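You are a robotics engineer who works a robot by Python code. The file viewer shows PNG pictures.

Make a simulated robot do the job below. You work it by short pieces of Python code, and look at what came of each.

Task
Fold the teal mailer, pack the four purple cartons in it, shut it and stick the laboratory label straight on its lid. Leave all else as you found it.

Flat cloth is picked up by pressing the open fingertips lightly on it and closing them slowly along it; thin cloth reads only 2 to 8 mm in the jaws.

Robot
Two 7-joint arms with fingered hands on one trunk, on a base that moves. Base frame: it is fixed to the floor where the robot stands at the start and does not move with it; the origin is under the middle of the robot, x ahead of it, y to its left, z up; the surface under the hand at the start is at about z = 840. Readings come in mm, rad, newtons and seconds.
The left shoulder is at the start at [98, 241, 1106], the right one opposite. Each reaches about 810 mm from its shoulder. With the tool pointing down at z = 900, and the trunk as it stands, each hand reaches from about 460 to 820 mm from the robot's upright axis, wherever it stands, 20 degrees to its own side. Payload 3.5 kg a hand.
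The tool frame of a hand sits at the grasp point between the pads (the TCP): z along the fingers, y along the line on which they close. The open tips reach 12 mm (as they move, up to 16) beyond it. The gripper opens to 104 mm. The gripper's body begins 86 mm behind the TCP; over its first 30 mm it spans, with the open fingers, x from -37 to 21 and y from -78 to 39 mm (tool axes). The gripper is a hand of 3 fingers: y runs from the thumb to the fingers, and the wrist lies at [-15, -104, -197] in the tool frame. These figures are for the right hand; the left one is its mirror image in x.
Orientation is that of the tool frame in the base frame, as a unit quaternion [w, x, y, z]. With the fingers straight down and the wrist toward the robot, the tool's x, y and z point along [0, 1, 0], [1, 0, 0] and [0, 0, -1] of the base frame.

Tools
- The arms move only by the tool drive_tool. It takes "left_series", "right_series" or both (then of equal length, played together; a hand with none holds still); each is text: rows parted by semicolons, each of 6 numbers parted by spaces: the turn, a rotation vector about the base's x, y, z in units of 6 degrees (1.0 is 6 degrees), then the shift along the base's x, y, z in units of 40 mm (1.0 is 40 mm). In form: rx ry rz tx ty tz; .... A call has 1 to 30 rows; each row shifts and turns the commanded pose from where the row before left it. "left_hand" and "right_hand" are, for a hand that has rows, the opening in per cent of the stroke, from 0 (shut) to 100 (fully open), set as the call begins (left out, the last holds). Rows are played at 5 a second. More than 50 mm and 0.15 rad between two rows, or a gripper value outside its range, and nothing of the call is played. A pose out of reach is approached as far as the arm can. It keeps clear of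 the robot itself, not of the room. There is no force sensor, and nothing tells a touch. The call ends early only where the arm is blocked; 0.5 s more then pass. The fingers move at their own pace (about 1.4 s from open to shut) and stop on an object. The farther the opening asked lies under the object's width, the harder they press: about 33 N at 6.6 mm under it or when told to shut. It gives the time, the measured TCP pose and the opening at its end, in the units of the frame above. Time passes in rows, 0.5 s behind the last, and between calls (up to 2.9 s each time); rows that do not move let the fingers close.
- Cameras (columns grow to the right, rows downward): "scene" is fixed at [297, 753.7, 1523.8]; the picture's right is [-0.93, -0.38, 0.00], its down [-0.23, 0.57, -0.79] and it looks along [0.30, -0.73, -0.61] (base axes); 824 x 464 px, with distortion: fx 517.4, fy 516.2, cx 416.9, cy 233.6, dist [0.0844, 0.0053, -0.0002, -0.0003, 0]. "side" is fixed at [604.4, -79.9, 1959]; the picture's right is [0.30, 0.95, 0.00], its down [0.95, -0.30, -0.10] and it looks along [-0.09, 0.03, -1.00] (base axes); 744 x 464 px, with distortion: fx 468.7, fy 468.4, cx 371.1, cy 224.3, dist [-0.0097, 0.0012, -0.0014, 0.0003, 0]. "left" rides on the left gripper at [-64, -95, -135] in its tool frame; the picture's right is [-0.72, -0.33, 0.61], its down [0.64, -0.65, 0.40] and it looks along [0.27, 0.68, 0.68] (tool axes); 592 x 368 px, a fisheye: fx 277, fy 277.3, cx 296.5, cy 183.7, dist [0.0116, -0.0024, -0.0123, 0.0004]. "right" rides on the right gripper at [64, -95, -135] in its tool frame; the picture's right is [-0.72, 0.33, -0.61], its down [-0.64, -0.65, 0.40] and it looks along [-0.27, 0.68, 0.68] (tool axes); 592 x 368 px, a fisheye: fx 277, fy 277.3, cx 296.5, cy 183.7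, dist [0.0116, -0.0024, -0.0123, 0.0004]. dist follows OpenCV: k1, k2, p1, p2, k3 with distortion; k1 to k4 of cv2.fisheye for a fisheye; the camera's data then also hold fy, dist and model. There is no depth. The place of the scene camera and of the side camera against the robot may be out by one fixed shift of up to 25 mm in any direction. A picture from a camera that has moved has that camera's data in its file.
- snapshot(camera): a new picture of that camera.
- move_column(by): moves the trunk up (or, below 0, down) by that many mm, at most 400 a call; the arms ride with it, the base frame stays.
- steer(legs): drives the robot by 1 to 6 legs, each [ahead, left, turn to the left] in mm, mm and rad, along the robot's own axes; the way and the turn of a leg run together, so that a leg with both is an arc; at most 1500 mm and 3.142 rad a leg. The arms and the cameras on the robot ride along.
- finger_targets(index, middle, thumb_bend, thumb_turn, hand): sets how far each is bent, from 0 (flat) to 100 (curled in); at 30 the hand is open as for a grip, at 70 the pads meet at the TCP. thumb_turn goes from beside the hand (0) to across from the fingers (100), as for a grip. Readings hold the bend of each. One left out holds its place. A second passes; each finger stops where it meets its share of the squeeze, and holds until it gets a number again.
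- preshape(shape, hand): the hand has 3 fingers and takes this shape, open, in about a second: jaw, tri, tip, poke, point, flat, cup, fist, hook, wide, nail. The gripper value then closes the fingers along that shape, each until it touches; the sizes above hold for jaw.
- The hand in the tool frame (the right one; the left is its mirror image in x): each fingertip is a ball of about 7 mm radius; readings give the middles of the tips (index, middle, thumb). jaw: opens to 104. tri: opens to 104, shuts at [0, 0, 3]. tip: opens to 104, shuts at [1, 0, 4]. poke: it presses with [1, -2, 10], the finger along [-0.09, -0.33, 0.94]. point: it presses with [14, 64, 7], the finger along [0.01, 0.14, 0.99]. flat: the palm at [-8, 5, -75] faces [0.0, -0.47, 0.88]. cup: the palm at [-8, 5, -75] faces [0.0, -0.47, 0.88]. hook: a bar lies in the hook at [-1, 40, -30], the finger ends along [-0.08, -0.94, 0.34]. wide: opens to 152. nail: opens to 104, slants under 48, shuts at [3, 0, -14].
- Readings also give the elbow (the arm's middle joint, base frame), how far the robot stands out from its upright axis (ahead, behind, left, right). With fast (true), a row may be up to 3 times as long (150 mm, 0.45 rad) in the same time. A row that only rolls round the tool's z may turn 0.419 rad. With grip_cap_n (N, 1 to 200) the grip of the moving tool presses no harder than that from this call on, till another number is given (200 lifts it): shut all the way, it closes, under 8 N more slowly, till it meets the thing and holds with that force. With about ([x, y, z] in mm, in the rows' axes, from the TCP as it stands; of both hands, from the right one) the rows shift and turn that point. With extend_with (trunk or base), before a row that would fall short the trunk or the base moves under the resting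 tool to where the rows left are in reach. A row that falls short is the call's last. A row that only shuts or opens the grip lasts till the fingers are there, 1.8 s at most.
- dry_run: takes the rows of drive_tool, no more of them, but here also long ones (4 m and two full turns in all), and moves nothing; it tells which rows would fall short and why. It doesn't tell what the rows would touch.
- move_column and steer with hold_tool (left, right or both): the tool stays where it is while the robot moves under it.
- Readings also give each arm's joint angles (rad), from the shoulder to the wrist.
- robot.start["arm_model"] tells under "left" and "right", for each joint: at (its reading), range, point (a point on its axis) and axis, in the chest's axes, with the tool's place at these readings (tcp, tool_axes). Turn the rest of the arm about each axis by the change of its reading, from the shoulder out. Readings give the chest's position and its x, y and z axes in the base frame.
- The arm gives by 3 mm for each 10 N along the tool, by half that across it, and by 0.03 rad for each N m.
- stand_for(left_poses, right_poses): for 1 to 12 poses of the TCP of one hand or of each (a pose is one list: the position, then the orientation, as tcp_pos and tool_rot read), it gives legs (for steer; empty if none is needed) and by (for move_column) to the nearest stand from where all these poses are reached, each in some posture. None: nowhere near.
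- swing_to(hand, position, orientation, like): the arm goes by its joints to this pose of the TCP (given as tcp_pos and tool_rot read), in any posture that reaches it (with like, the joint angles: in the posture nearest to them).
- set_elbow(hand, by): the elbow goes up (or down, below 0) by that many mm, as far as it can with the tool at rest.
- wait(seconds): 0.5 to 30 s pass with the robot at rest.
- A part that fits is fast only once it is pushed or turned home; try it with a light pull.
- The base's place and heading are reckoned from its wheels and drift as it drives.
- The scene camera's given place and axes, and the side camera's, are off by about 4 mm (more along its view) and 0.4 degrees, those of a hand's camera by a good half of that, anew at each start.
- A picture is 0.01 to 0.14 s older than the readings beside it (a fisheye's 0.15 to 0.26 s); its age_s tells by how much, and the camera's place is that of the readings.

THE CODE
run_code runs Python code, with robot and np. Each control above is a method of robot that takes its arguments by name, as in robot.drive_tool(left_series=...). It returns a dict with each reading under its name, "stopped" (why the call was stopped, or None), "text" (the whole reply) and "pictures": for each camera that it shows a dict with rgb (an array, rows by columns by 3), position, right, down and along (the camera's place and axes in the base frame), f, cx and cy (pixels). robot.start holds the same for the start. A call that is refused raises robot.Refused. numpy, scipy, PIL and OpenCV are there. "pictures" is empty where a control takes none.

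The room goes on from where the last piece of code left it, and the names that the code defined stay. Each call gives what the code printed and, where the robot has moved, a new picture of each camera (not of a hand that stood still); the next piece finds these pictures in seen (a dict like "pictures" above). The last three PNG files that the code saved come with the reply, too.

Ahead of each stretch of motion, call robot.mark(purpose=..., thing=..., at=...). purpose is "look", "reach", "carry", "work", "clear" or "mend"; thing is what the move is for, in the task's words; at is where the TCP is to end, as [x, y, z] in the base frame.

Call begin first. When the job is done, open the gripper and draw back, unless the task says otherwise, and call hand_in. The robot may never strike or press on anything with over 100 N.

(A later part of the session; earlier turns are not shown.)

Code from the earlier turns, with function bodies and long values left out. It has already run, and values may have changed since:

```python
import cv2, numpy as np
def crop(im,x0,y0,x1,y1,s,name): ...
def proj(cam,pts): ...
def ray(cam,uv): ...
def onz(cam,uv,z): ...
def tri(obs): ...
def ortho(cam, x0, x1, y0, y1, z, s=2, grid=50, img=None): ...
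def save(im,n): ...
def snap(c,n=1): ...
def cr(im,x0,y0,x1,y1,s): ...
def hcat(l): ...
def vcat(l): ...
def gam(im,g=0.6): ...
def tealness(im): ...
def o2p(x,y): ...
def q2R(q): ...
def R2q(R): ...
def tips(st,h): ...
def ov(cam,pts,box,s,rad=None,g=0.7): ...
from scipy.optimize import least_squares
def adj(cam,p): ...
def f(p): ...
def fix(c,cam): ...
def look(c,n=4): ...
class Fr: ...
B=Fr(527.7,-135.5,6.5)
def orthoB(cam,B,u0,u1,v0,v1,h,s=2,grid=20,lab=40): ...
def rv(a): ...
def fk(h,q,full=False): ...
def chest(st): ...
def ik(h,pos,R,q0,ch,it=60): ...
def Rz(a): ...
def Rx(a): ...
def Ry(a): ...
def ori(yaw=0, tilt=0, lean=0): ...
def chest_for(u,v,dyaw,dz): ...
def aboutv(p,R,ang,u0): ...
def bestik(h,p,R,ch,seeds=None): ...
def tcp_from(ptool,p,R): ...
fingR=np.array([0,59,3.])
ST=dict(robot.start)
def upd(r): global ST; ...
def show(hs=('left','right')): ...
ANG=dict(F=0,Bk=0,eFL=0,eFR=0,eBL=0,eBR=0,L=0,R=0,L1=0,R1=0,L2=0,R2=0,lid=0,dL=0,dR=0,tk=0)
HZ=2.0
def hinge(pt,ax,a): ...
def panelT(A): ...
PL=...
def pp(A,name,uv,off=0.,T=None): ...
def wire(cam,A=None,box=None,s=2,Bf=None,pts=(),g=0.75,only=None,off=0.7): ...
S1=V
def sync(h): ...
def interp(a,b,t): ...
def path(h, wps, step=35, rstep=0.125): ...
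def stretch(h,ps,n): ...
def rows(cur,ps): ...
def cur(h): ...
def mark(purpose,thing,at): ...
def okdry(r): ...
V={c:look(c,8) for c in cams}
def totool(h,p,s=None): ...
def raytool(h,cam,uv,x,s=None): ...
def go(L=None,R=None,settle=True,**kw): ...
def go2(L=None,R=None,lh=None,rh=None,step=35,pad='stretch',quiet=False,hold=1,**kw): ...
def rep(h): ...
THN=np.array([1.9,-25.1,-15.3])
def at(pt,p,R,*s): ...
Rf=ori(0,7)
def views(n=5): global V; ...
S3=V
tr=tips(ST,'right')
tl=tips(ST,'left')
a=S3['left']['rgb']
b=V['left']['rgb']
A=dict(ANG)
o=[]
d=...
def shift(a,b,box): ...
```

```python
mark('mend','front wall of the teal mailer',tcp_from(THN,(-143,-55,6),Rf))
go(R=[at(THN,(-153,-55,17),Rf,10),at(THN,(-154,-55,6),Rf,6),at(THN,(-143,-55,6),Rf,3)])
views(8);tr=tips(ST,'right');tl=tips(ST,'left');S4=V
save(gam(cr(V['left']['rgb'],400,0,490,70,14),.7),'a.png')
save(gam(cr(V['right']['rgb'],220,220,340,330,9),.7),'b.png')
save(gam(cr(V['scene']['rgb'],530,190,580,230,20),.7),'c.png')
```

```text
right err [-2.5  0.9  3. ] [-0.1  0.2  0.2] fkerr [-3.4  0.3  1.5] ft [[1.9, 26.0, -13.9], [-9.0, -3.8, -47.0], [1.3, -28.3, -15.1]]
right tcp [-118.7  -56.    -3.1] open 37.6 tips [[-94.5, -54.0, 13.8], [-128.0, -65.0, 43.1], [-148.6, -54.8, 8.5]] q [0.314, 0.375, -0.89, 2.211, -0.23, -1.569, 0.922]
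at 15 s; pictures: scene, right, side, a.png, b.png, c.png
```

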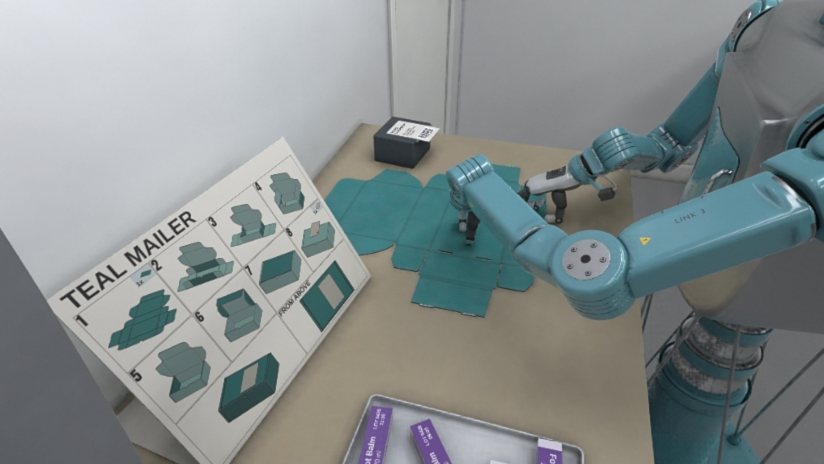

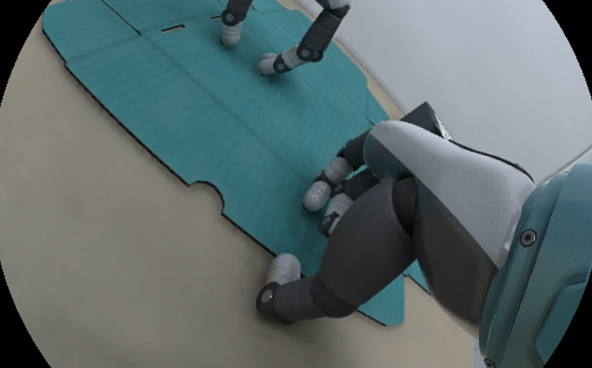

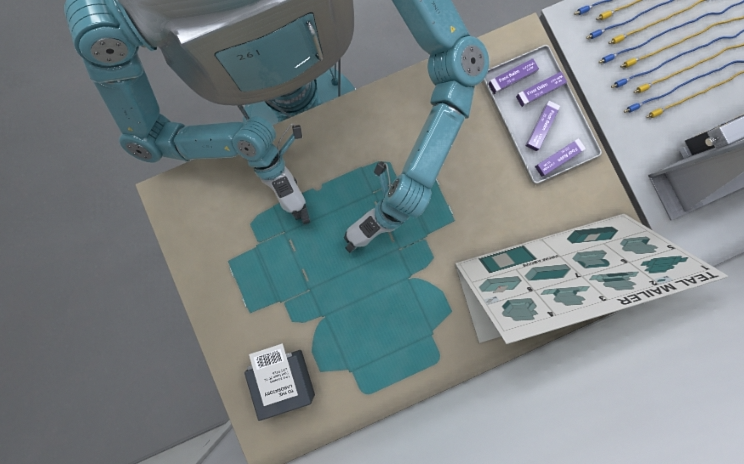

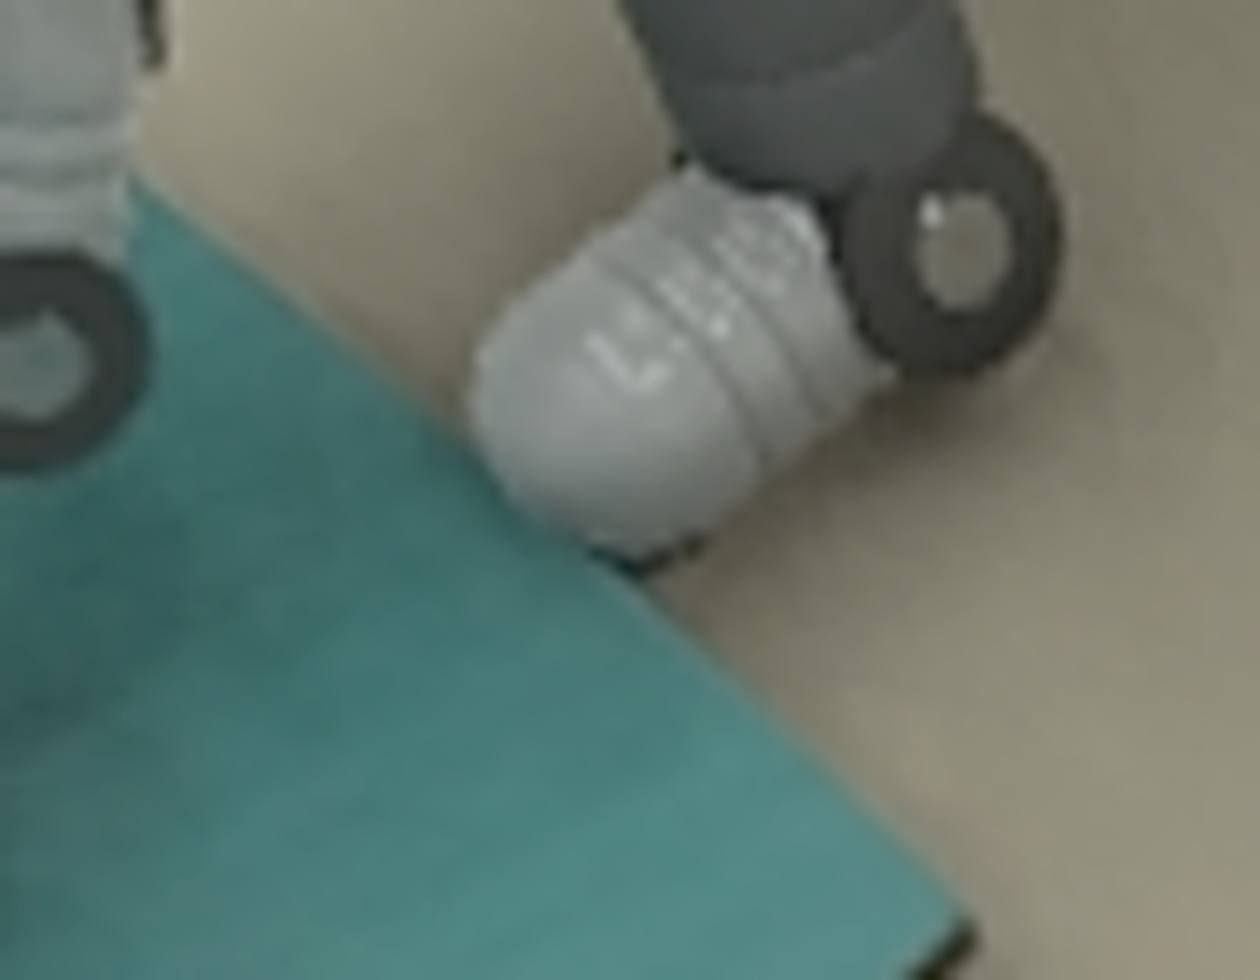

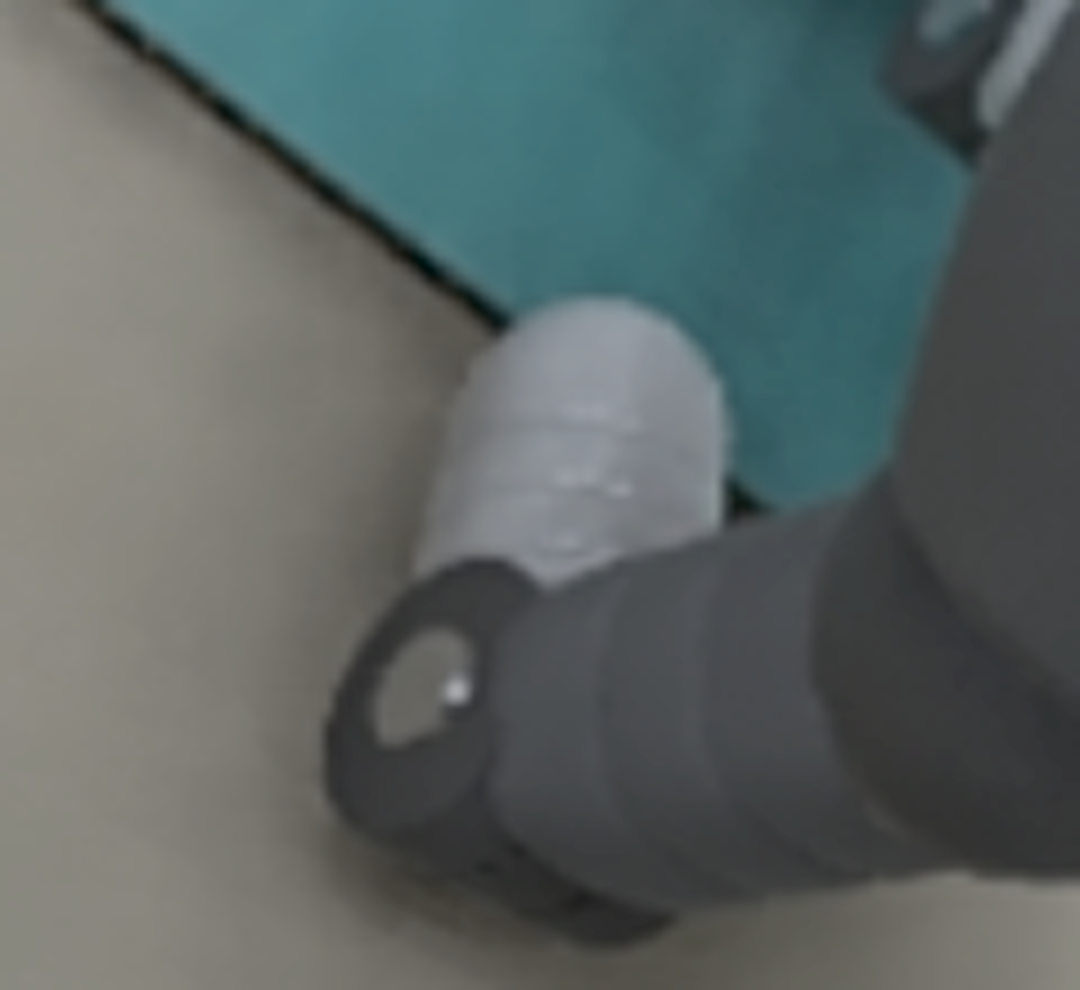

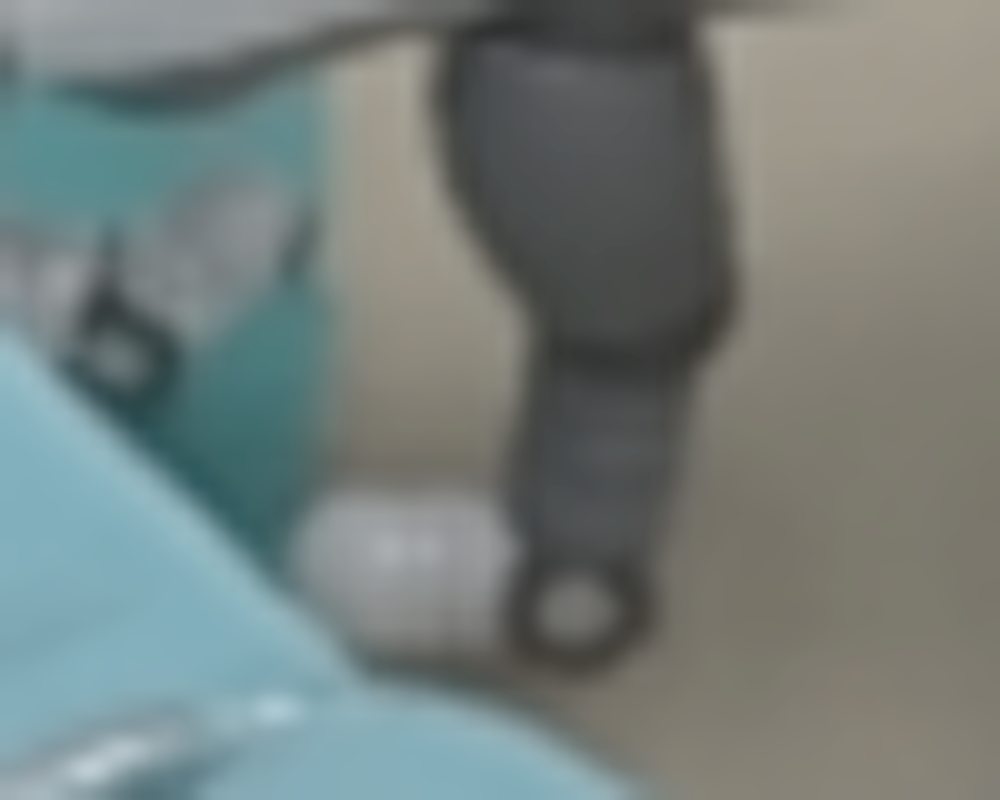

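```python
def scoop(th,tilt,comp=4.3,Lp=71.,h0=1.5):
    # returns (outward distance from hinge, height) of commanded ball centre
    t=np.radians(th);a=np.radians(55-(tilt-7))
    return (Lp-comp)*np.cos(t)+8.5*np.cos(a)-1.3, h0+(Lp-comp)*np.sin(t)+8.5*np.sin(a)-1.7
W=[]
for th,ti in [(2,13),(4,19),(7,26),(10,32),(14,39),(20,45)]:
    d,h=scoop(th,ti);W.append(at(THN,(-72.5-d,-55,h),ori(0,ti)))
    print(th,ti,round(-72.5-d,1),round(h,1))
r=go(R=W,dry=True)
if okdry(r):
    mark('work','front wall of the teal mailer',W[-1][0])
    go(R=W)
    views(8);tr=tips(ST,'right');tl=tips(ST,'left')
    save(gam(cr(V['left']['rgb'],380,0,592,200,6),.7),'a.png')
```

```text
2 13 -143.4 8.5
4 19 -144.0 10.2
7 26 -144.3 12.9
10 32 -144.2 15.6
14 39 -143.7 19.3
20 45 -142.0 25.1
dry 6 rows: every row is in reach
right fingertips at the last pose, as now bent (base frame): [[429.0, -203.0, 901.0], [386.0, -217.0, 903.0], [390.0, -206.0, 864.0]]
right err [-2.3  0.   1.3] [-0.1  0.1 -0.1] fkerr [-2.  -0.7 -0.1] ft [[1.9, 26.0, -13.9], [-9.0, -3.8, -47.0], [1.5, -26.1, -15.0]]
right tcp [-115.8  -56.9   33.3] open 37.0 tips [[-107.2, -54.9, 61.5], [-151.7, -65.7, 63.9], [-144.9, -55.3, 25.5]] q [0.141, 0.499, -1.115, 2.152, -1.141, -1.218, 1.379]
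at 17 s; pictures: scene, right, side, a.png
```

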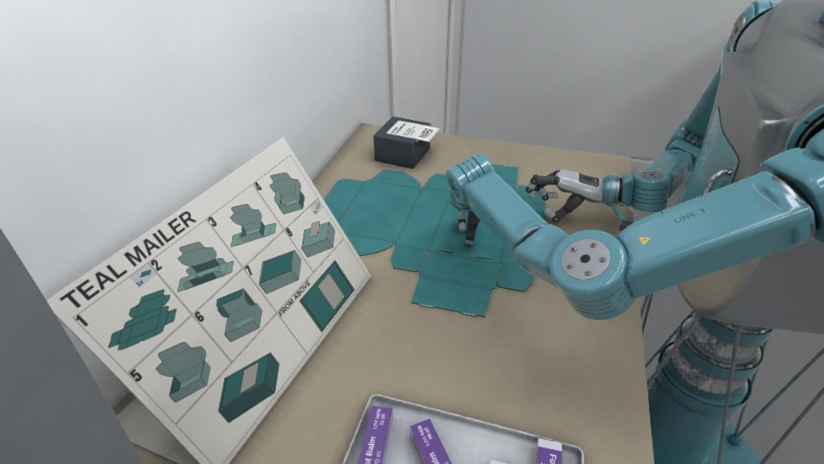

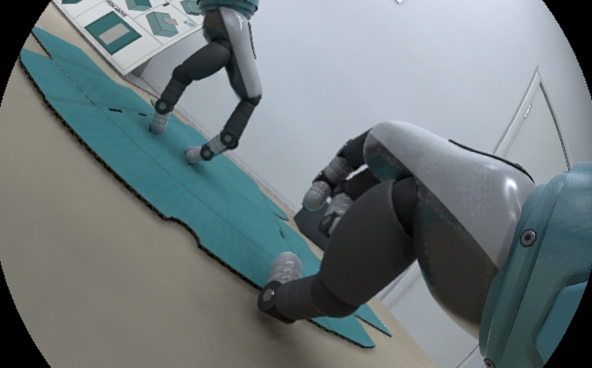

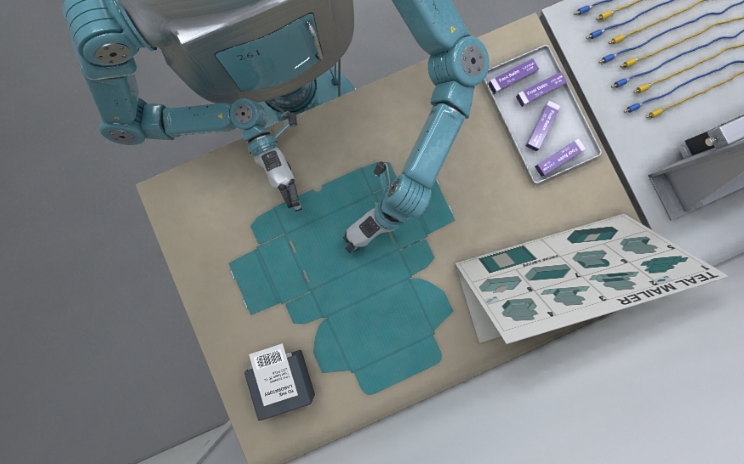

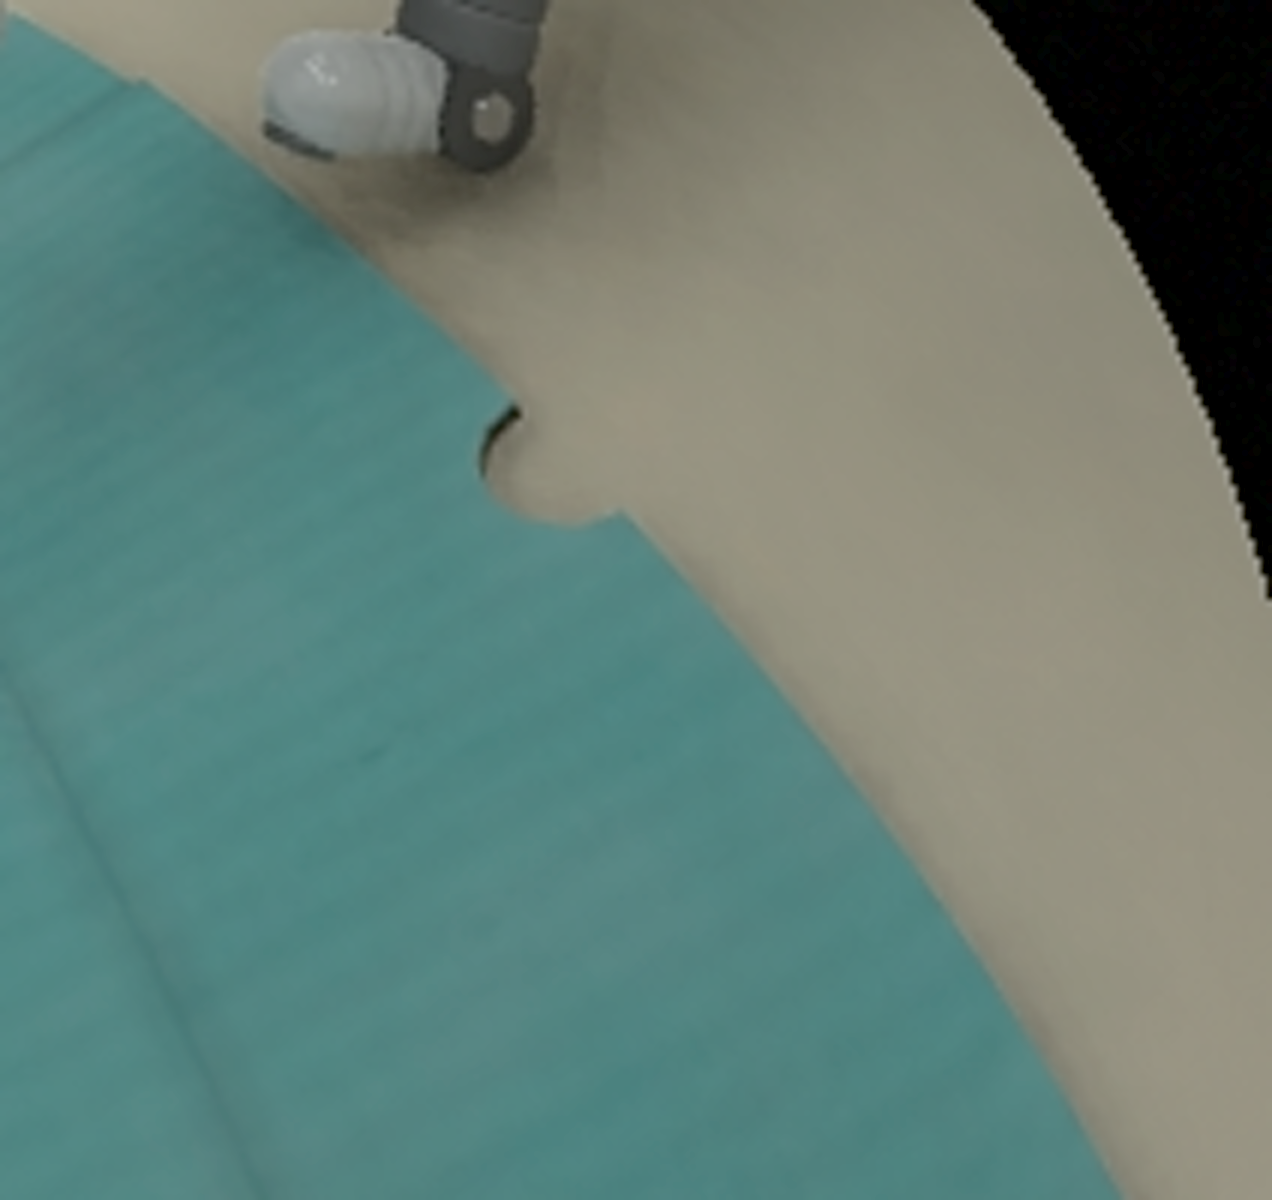

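```python
from scipy.ndimage import map_coordinates
CREASE={'base':[0,1,2,3]}
def outline_samples(names,sp=6):
    out=[]
    for n in names:
        pl=np.array(PL[n],float);c=pl.mean(0)
        for i in range(len(pl)):
            a,b=pl[i],pl[(i+1)%len(pl)];L_=np.linalg.norm(b-a)
            if L_<12: continue
            t=(b-a)/L_;nr=np.array([t[1],-t[0]])
            if nr@((a+b)/2-c)<0:nr=-nr
            for s_ in np.arange(4,L_-3,sp): out.append((n,a+t*s_,nr))
    return out
def fit(Vs,A,free,Bf=None,names=None,rng=(6,4,2.5),posefree=True,verbose=True,camfree=False):
    Bf=Bf or B;A=dict(A);sm=outline_samples(names or list(PL))
    nm=[s[0] for s in sm];U=np.array([[*s[1],HZ,1] for s in sm]);N=np.array([[*s[2],0,0] for s in sm])
    TT={c:cv2.GaussianBlur(tealness(v['rgb']),(0,0),.6) for c,v in Vs.items()}
    x=np.array([Bf.o[0],Bf.o[1],Bf.yaw]+[A[k] for k in free]+[0.]*(3*len(Vs)),float);x0=x.copy()
    def pts(x):
        a=dict(A);a.update(zip(free,x[3:]));T=panelT(a);M=np.array([T[n] for n in nm]);F_=Fr(*x[:3])
        return F_.w(np.einsum('nij,nj->ni',M,U)[:,:3]),np.einsum('nij,nj->ni',M,N)[:,:3]@F_.R.T
    off=lambda x,j:x[3+len(free)+3*j:][:3]
    for rg in rng:
        Pw,Nw=pts(x);M=[]
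        for j,(c,v) in enumerate(Vs.items()):
            uv=proj(v,Pw+off(x,j));H,W=TT[c].shape
            T_=panelT({**A,**dict(zip(free,x[3:]))});Z=np.array([T_[n][:3,2] for n in nm])@Fr(*x[:3]).R.T
            tg=proj(v,Pw+off(x,j)+np.cross(Z,Nw))-uv;nn=np.stack([tg[:,1],-tg[:,0]],1);nn/=np.linalg.norm(nn,axis=1)[:,None]+1e-9
            nn*=np.sign(((proj(v,Pw+off(x,j)+Nw)-uv)*nn).sum(1))[:,None]
            ts=np.arange(-rg-2,rg+2.01,.25);q=uv[:,None]+ts[None,:,None]*nn[:,None]
            ok=(uv[:,0]>8)&(uv[:,0]<W-8)&(uv[:,1]>8)&(uv[:,1]<H-8)
            pr=map_coordinates(TT[c],[q[...,1],q[...,0]],order=1,mode='nearest')
            g=pr[:,:-8]-pr[:,8:];k=g.argmax(1);i=np.arange(len(k))
            ok&=(g[i,k]>.3)&(k>0)&(k<g.shape[1]-1)&(pr[i,np.minimum(k+12,len(ts)-1)]<0.0)
            M.append((j,v,np.where(ok)[0],uv+ts[k+4][:,None]*nn,nn))
        def f(x):
            Pw,_=pts(x);r=[((proj(v,Pw[i]+off(x,j))-m[i])*nn[i]).sum(1) for j,v,i,m,nn in M]
            sg=np.concatenate([[1.5 if c in('left','right') else .4]*3 for c in Vs])
            return np.concatenate(r+[(x[:3]-x0[:3])*(0.01 if posefree else 100),(x[3:3+len(free)]-x0[3:3+len(free)])*.01,x[3+len(free):]/sg*2])
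        s_=least_squares(f,x,loss='soft_l1',f_scale=.5);x=s_.x
    A.update(zip(free,x[3:]));Fn=Fr(*x[:3])
    if verbose: print('shift',B.l(Fn.o)[:2].round(1),'dyaw',round(Fn.yaw-B.yaw,2),{k:round(float(A[k]),1) for k in free},{c:(len(m[2]),off(x,m[0]).round(1).tolist()) for c,m in zip(Vs,M)},'rms',np.sqrt(np.mean(s_.fun**2)).round(2))
    return Fn,A
for S in (S3,S4,V):
    Fn,A=fit(S,ANG,['F','R','L'])
save(wire(V['right'],A,Bf=Fn,box=(0,0,420,360),s=3),'a.png')
```

```text
shift [ 0.2 -0.7] dyaw -0.16 {'F': -0.2, 'R': -0.2, 'L': 0.0} {'left': (97, [0.5, -0.8, 0.2]), 'right': (86, [0.1, -2.8, 2.3]), 'side': (251, [-0.3, 1.1, -0.0]), 'scene': (166, [0.1, -0.1, 0.1])} rms 0.44
shift [ 0.8 -0.4] dyaw 0.01 {'F': 1.4, 'R': -0.0, 'L': 0.3} {'left': (94, [0.7, -1.4, -1.0]), 'right': (92, [0.2, -1.5, 2.9]), 'side': (249, [-0.2, 0.8, -0.1]), 'scene': (167, [0.1, -0.1, 0.1])} rms 0.43
shift [ 3. -0.] dyaw 0.59 {'F': 0.9, 'R': -0.1, 'L': 0.3} {'left': (105, [1.0, -1.5, 0.9]), 'right': (140, [-0.9, -0.1, 1.0]), 'side': (256, [-0.1, 0.6, -0.1]), 'scene': (164, [0.1, -0.1, 0.2])} rms 0.39
at 17 s; pictures: a.png
```

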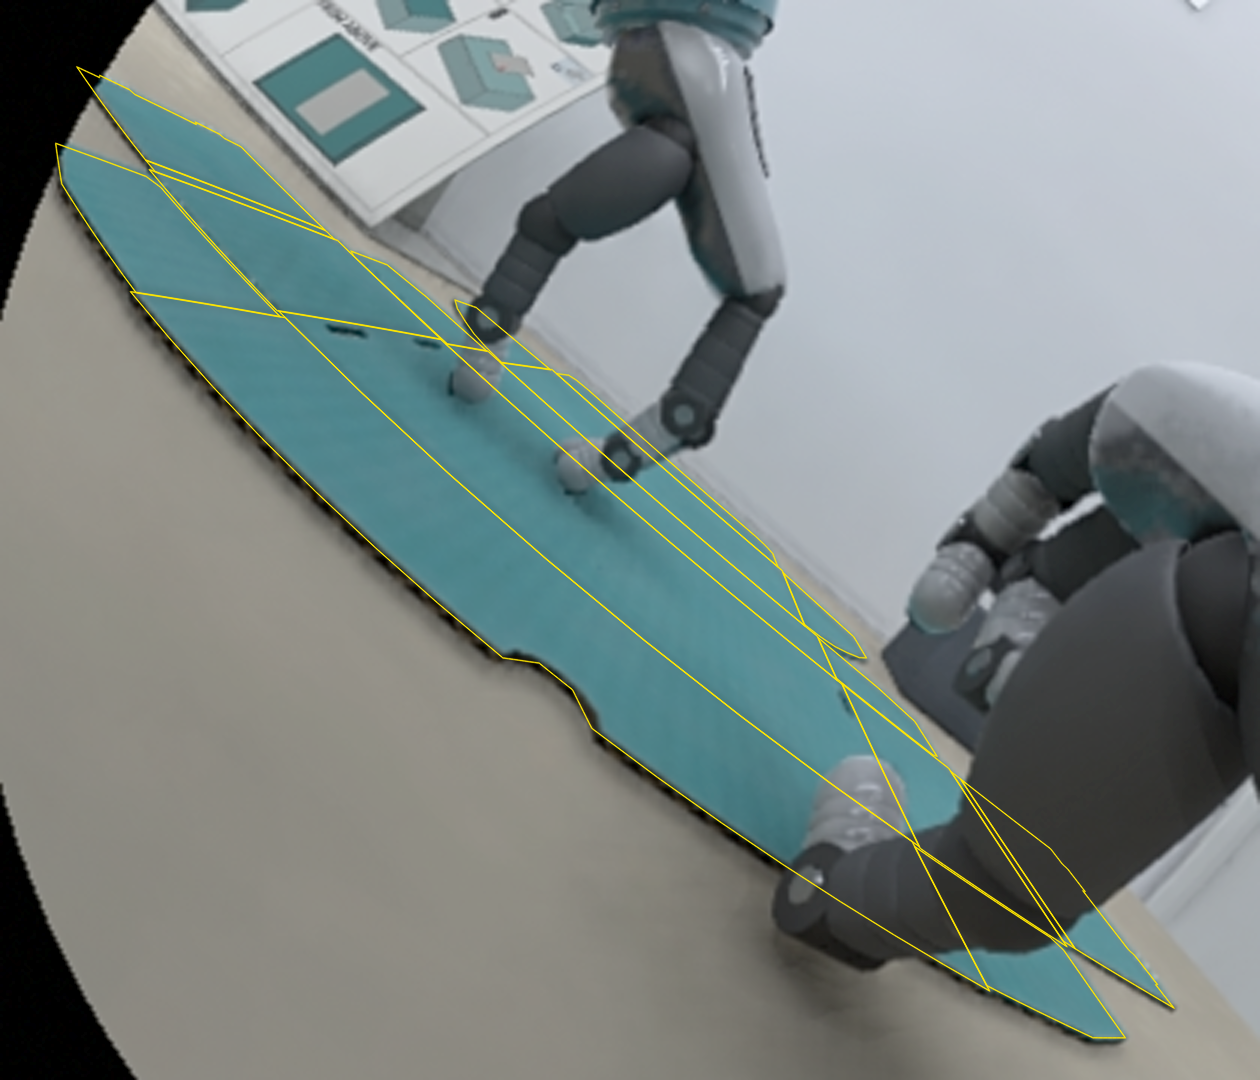

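```python
B0=B;B=Fn;ANG['F']=1
pL,RL=cur('left')
def scoop(th,tilt,comp=4.,Lp=71.,h0=1.3,off=(-2.0,1.3)):
    t=np.radians(th);ph=np.radians(max(th-(17-tilt),0))
    al=np.interp(np.degrees(ph),[0,20,48,70,90],[5.6,6.9,8.3,8.0,6.0]); pe=8.4*np.cos(ph)-5*np.sin(ph)
    r_=Lp+al-comp
    return r_*np.cos(t)-pe*np.sin(t)+off[0], h0+r_*np.sin(t)+pe*np.cos(t)-off[1]
mark('mend','front wall of the teal mailer',tcp_from(THN,(-143,-55,14),Rf))
Rf=ori(0,10)
go([(pL-[0,0,6],RL,2)],[at(THN,(-156,-55,18),ori(0,25)),at(THN,(-155,-55,12),Rf),at(THN,(-154,-55,6.3),Rf,3)],hold=0,quiet=True)
W=[at(THN,(-142,-55,6.3),Rf,3)]
for th,ti in [(1,13),(2,16),(3.3,19),(4.6,22),(6,25),(8,28)]:
    d,h=scoop(th,ti,4.5);W.append(at(THN,(-72.5-d,-55,h),ori(0,ti)))
    print(th,ti,round(-72.5-d,1),round(h,1))
go(R=W);rep('left')
views(8);tr=tips(ST,'right');tl=tips(ST,'left')
A=dict(ANG,F=5);Fn,A=fit(V,A,['F'],rng=(10,6,3))
save(gam(cr(V['left']['rgb'],400,0,520,100,10),.7),'a.png')
```

```text
1 13 -142.4 9.7
2 16 -142.3 10.8
3.3 19 -142.4 12.1
4.6 22 -142.4 13.3
6 25 -142.4 14.5
8 28 -142.2 16.5
right err [-3.1  1.1  1.5] [ 0.1 -0.2 -0.1] fkerr [-1.6 -0.7  0.8] ft [[1.9, 26.0, -13.9], [-9.0, -3.8, -47.0], [1.5, -26.1, -15.0]]
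right tcp [-116.   -55.8   16.2] open 37.0 tips [[-99.6, -54.0, 40.7], [-141.6, -64.8, 55.8], [-146.1, -54.2, 17.1]] q [0.195, 0.461, -1.004, 2.227, -0.693, -1.309, 1.114]
left err [ 1.  -0.8  9.9] [-0.2 -0.2  0.1] fkerr [ 0.9 -2.4 10.7] ft [[-5.9, 20.3, 4.4], [11.0, 19.2, 3.8], [0.2, -19.2, 3.9]]
left tcp [ 3.5 54.2 13.9] open 26.4 tips [[2.9, 33.0, 9.6], [19.0, 38.3, 10.2], [-1.1, 72.8, 9.9]] q [1.112, 0.365, -1.168, 1.356, 1.309, -1.023, -0.517]
shift [ 2.5 -1.4] dyaw 1.01 {'F': 1.1} {'left': (102, [0.3, -5.4, -0.9]), 'right': (120, [-0.0, -0.2, 3.0]), 'side': (254, [-0.2, 0.8, -0.1]), 'scene': (159, [0.1, -0.1, 0.1])} rms 0.57
at 22 s; pictures: scene, right, side, a.png
```

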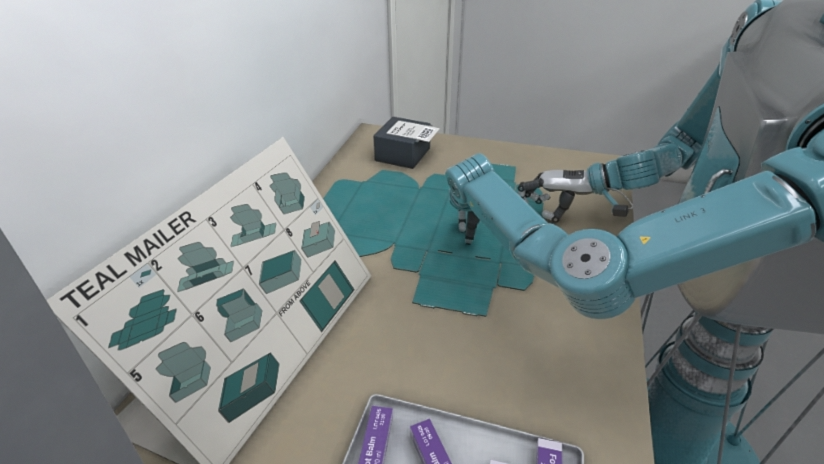

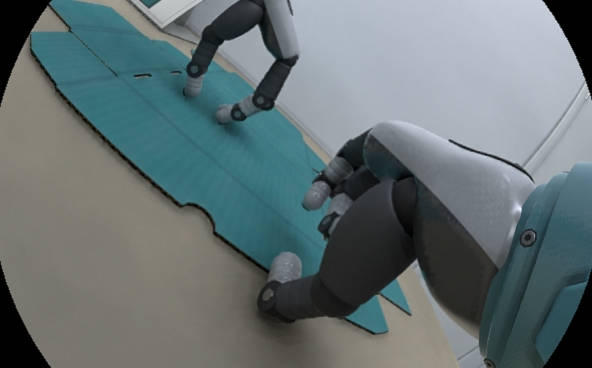

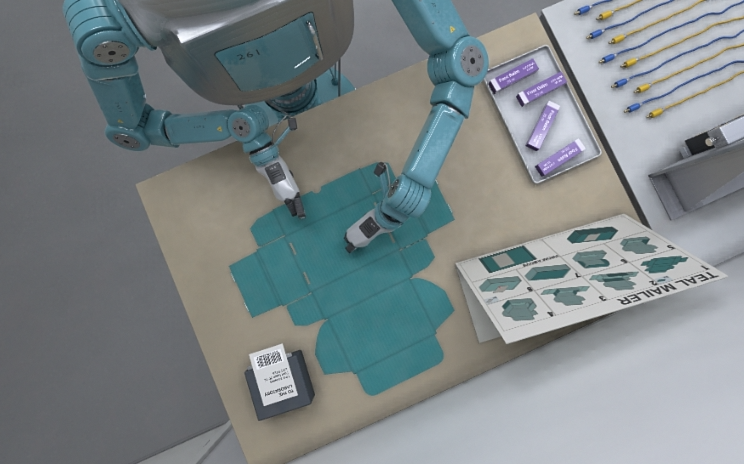

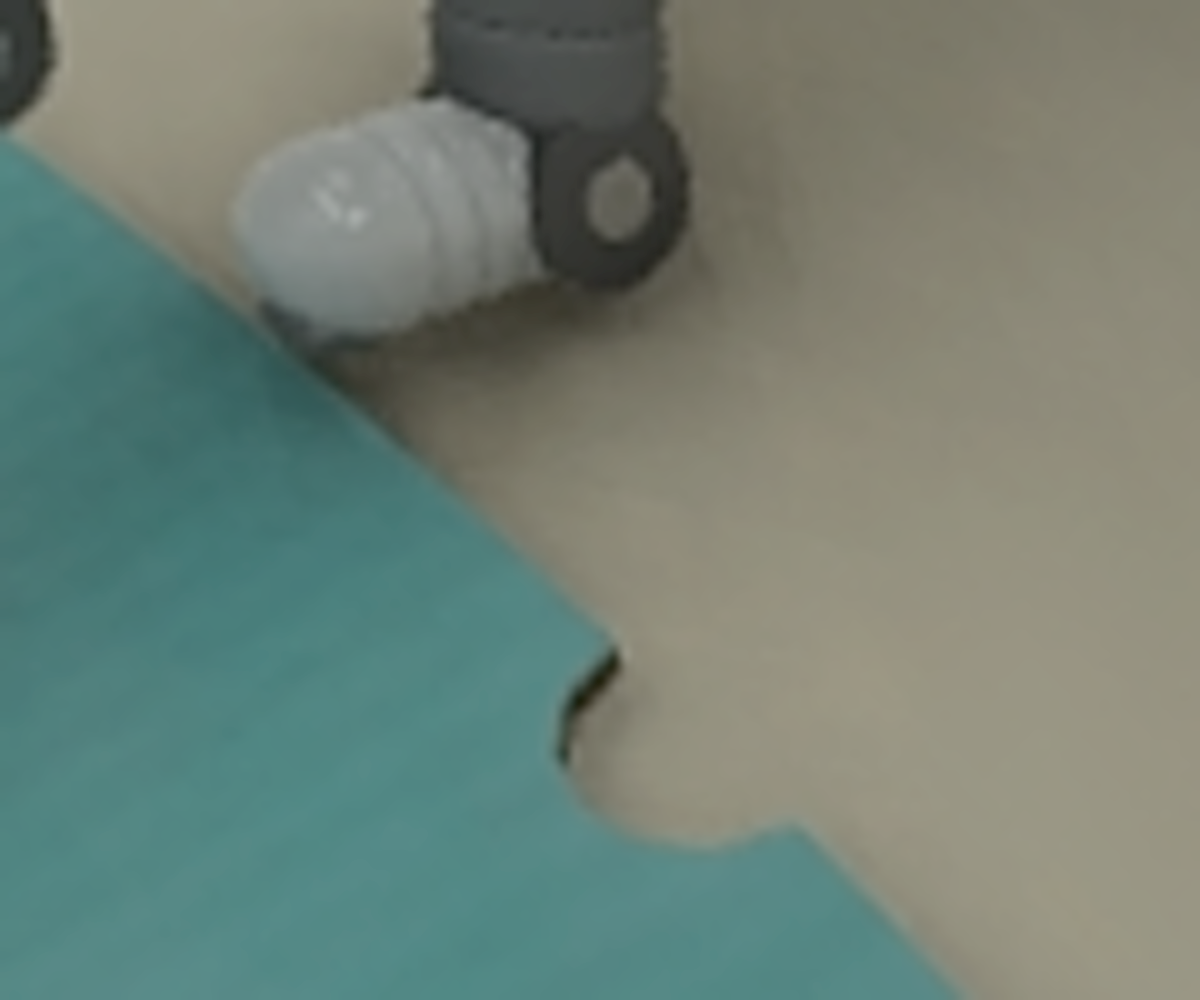

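```python
B=Fn;pL,RL=cur('left')
mark('mend','front wall of the teal mailer',tcp_from(THN,(-105,-40,60),Rf))
v_=-40
W=[at(THN,(-154,-48,14),ori(0,20)),at(THN,(-154,v_,11),Rf),at(THN,(-153,v_,6.5),Rf,3),at(THN,(-142,v_,6.5),Rf,3)]
adv=0
for th,ti,a in [(1,14,.5),(2.3,18,1.2),(4,22,1.3),(6,26,1.3),(8,30,1.3),(10.5,34,1.3),(13,38,1.3),(16,42,1.3),(20,45,1.2),(25,47,1.2),(30,48,1.2),(36,48,1),(42,48,1),(48,48,1),(54,48,1)]:
    adv+=a;d,h=scoop(th,ti,3.5);W.append(at(THN,(-72.5-d+adv,v_,h),ori(0,ti)))
r=go(R=W,dry=True)
if okdry(r):
    go(R=W);rep('left')
    views(8);tr=tips(ST,'right');tl=tips(ST,'left')
```

```text
dry 25 rows: every row is in reach
right fingertips at the last pose, as now bent (base frame): [[474.0, -185.0, 935.0], [431.0, -201.0, 934.0], [438.0, -190.0, 897.0]]
right err [-1.6  2.2 -1.3] [ 0.   0.2 -0.1] fkerr [-0.4  1.2 -0.6] ft [[1.9, 26.0, -13.9], [-9.0, -3.8, -47.0], [1.5, -26.1, -15.0]]
right tcp [-73.7 -39.7  64.5] open 36.8 tips [[-66.6, -37.8, 93.1], [-111.1, -48.6, 93.2], [-102.4, -38.1, 55.2]] q [0.248, 0.438, -1.044, 2.119, -1.04, -1.147, 1.295]
left err [ 1.6 -1.  10.6] [-0.1 -0.5 -0. ] fkerr [ 2.2 -2.5 10.8] ft [[-5.9, 20.3, 4.4], [11.0, 19.2, 3.8], [0.3, -21.8, 3.3]]
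left tcp [ 2.7 55.4 14.6] open 27.9 tips [[1.7, 34.3, 10.2], [17.9, 39.3, 10.9], [-2.0, 76.7, 11.2]] q [1.115, 0.363, -1.168, 1.354, 1.307, -1.025, -0.52]
at 28 s; pictures: scene, right, side
```

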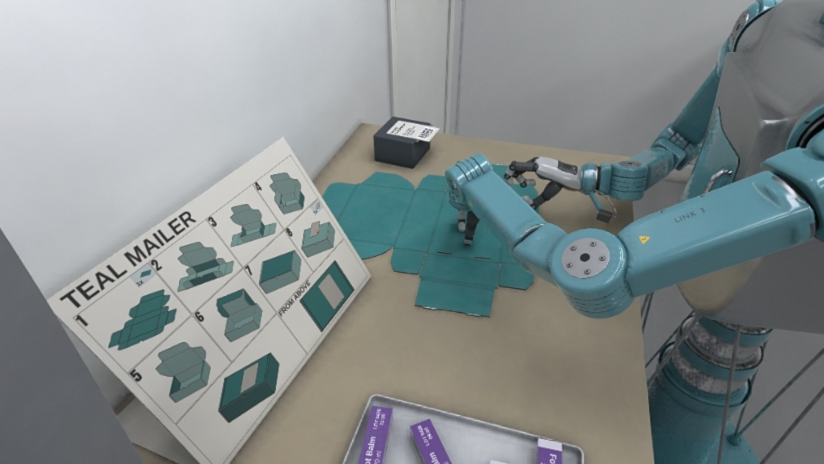

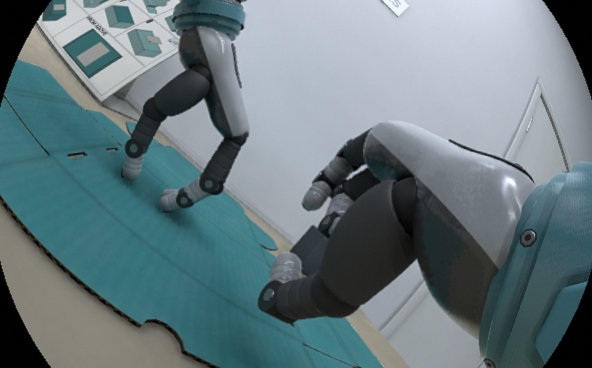

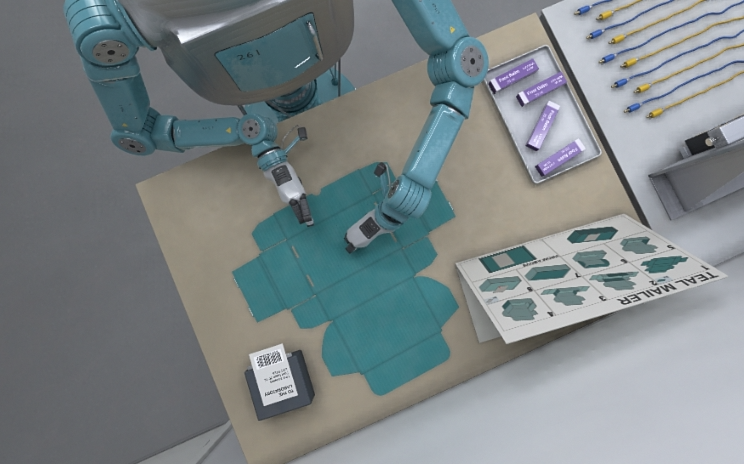

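```python
Fn,A=fit({c:V[c] for c in('side','scene')},ANG,['F'],Bf=Fr(*B.w([8,0,0])[:2],B.yaw+2.5),rng=(8,6,4,2.5))
Fn,A=fit(V,A,['F'],Bf=Fn,rng=(14,8,4,2.5))
print(B0.l(Fn.o),Fn.yaw)
save(wire(V['right'],A,Bf=Fn,box=(0,0,420,368),s=3),'a.png')
save(wire(V['left'],A,Bf=Fn,box=(200,0,592,368),s=3),'b.png')
```

```text
shift [4.7 3.8] dyaw 2.26 {'F': -0.3} {'side': (247, [-0.1, 0.3, -0.0]), 'scene': (145, [0.1, -0.3, 0.4])} rms 0.35
shift [4.8 2.9] dyaw 2.3 {'F': 0.5} {'left': (104, [0.9, -4.6, -1.7]), 'right': (95, [0.1, -1.4, 1.4]), 'side': (247, [-0.3, 1.1, -0.1]), 'scene': (144, [0.1, -0.1, 0.1])} rms 0.54
[10.23719516  1.6397136   0.        ] 10.40440762783509
at 28 s; pictures: a.png, b.png
```

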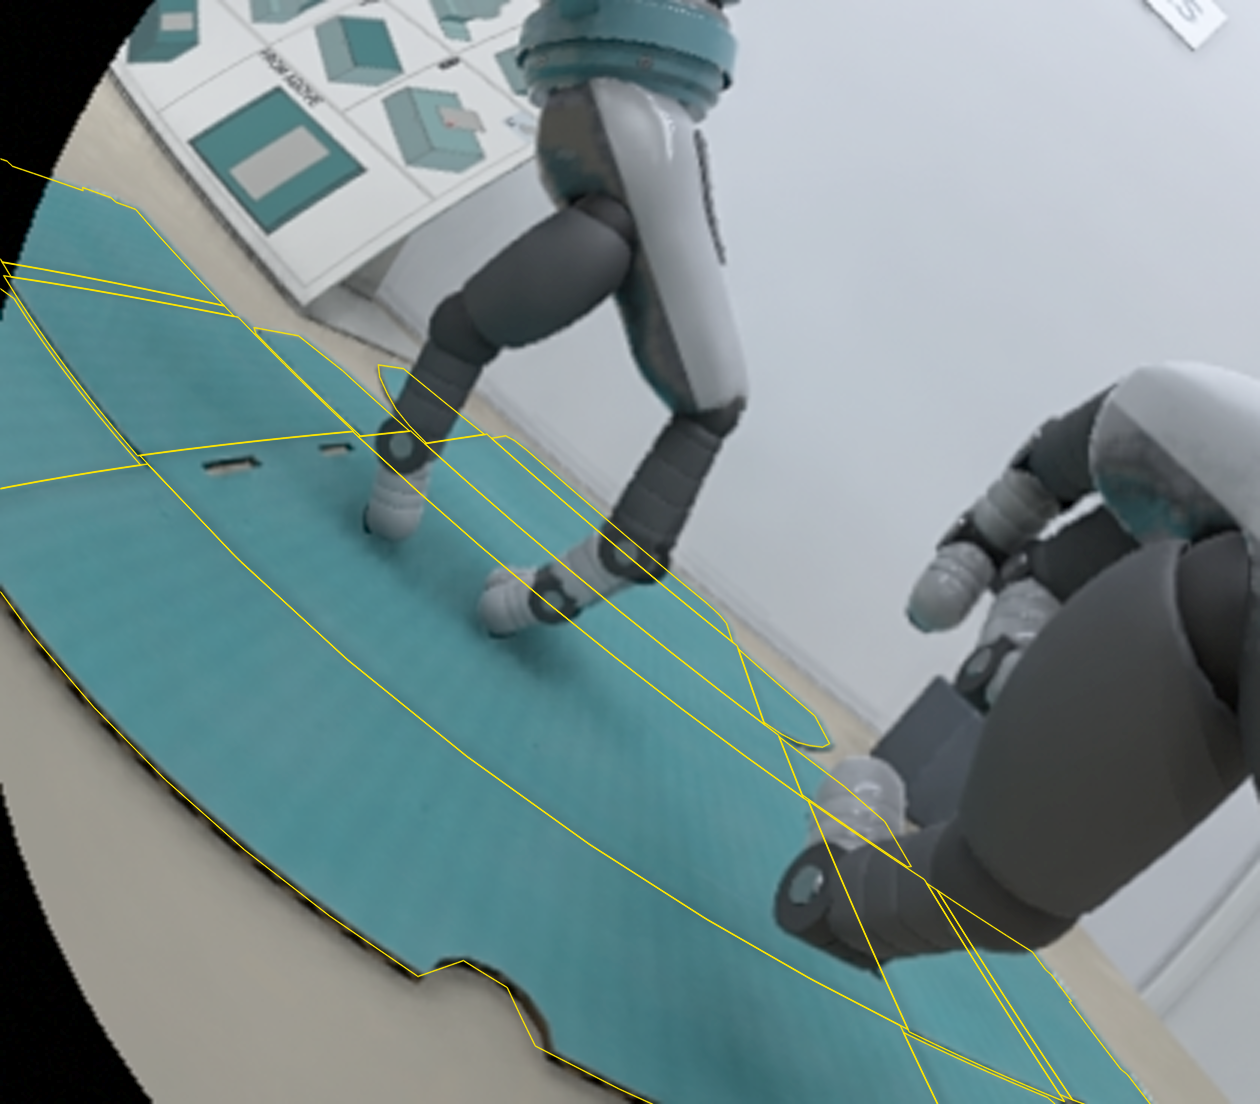

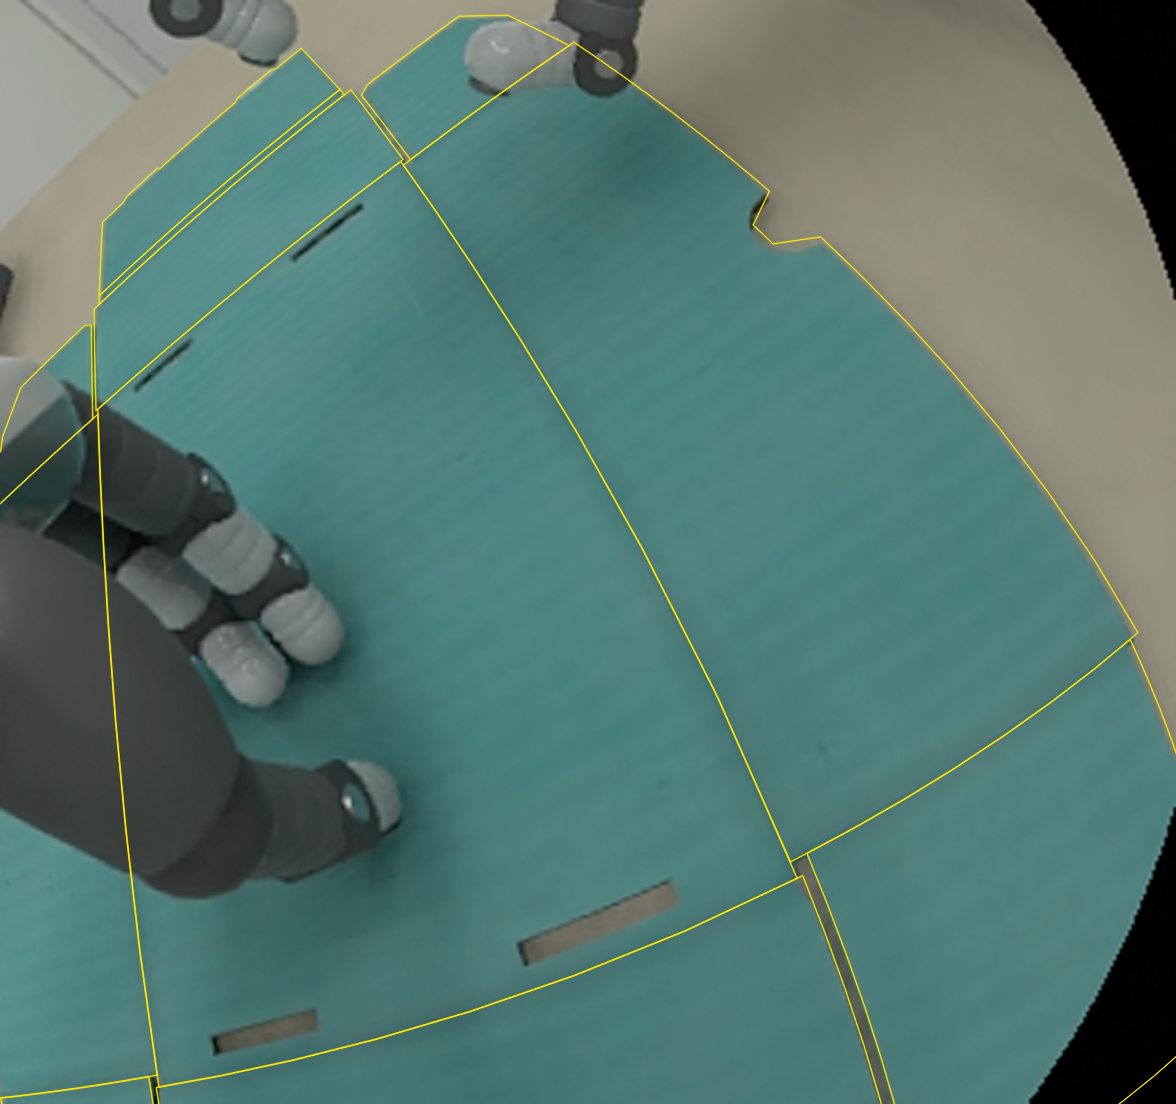

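```python
B=Fn;ANG['F']=0
save(hcat([orthoB(S1['side'],B0,-400,-200,-450,450,0,1.6,20,40)]),'a.png')
save(hcat([orthoB(S1['scene'],B0,-400,-200,-450,450,0,1.6,20,40)]),'b.png')
cz=chest(ST);print(B0.l(cz[0]),B0.l([*ST['robot x, y, heading'][:2],840]))
def chest_rel(du,dz=0):
    return cz[0]+B0.R@np.array([du,0,dz]),cz[1]
TIP=np.array([0,0,4.])
KP3=[]
for ang,yaw,tilt,v in [(0,-110,-60,-150),(0,-120,-60,-150),(0,-110,-68,-112),(0,-120,-68,-112),(40,-110,-75,-100),(90,-100,-80,-95),(125,-100,-80,-95)]:
    R=ori(yaw,tilt); p_=tcp_from(fingR,(177,v,-5 if ang else 12),R)
    KP3.append(('right','l%d'%ang,*aboutv(p_,R,ang,72)))
KP3+=[('right','f0',(-125,-70,-15),ori(50,55)),('right','f1',(-40,-70,45),ori(50,35)),('left','see',(-55,55,0),ori(-75)),('left','hold',(-10,55,10),ori(-75,0,20)),
('right','s0',(-48,-245,-15),ori(60,55)),('right','s1',(-30,-125,130),ori(80,30)),('right','s2',(0,-114,35),ori(90,0)),('right','eB',(85,-165,25),ori(90,10)),
('left','s0',(-48,245,-15),ori(-60,55)),('left','s1',(-30,125,130),ori(-80,30)),('left','s2',(0,114,35),ori(-90,0))]
for du in (0,40,70):
    ch=chest_rel(du)
    print(du,' '.join('%s%s:%.2f(j%d)'%(h[0],n,*(lambda b:(b[0],b[4]))(bestik(h,B0.w(p_),B0.R@R,ch))) for h,n,p_,R in KP3))
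```

```text
[-474.95400301   32.67636794  370.1       ] [-519.42710049   31.90591291    0.        ]
0 rl0:-2.40(j4) rl0:-0.02(j4) rl0:-0.42(j4) rl0:0.41(j2) rl40:0.56(j2) rl90:0.54(j2) rl125:0.36(j2) rf0:0.54(j2) rf1:0.56(j4) lsee:0.73(j2) lhold:0.73(j2) rs0:0.54(j6) rs1:0.73(j6) rs2:0.69(j6) reB:-0.21(j4) ls0:1.09(j6) ls1:0.75(j6) ls2:0.64(j6)
40 rl0:0.45(j6) rl0:0.41(j6) rl0:0.50(j6) rl0:0.47(j6) rl40:0.57(j2) rl90:0.53(j2) rl125:0.35(j2) rf0:0.52(j2) rf1:0.42(j4) lsee:0.70(j4) lhold:0.63(j4) rs0:0.54(j6) rs1:0.69(j4) rs2:0.72(j6) reB:0.60(j6) ls0:1.09(j4) ls1:0.63(j4) ls2:0.66(j6)
70 rl0:0.46(j6) rl0:0.38(j6) rl0:0.49(j6) rl0:0.42(j6) rl40:0.58(j2) rl90:0.52(j2) rl125:0.34(j2) rf0:0.50(j2) rf1:0.33(j4) lsee:0.58(j4) lhold:0.52(j4) rs0:0.54(j6) rs1:0.56(j4) rs2:0.73(j6) reB:0.63(j6) ls0:1.00(j4) ls1:0.50(j4) ls2:0.67(j6)
at 28 s; pictures: a.png, b.png
```

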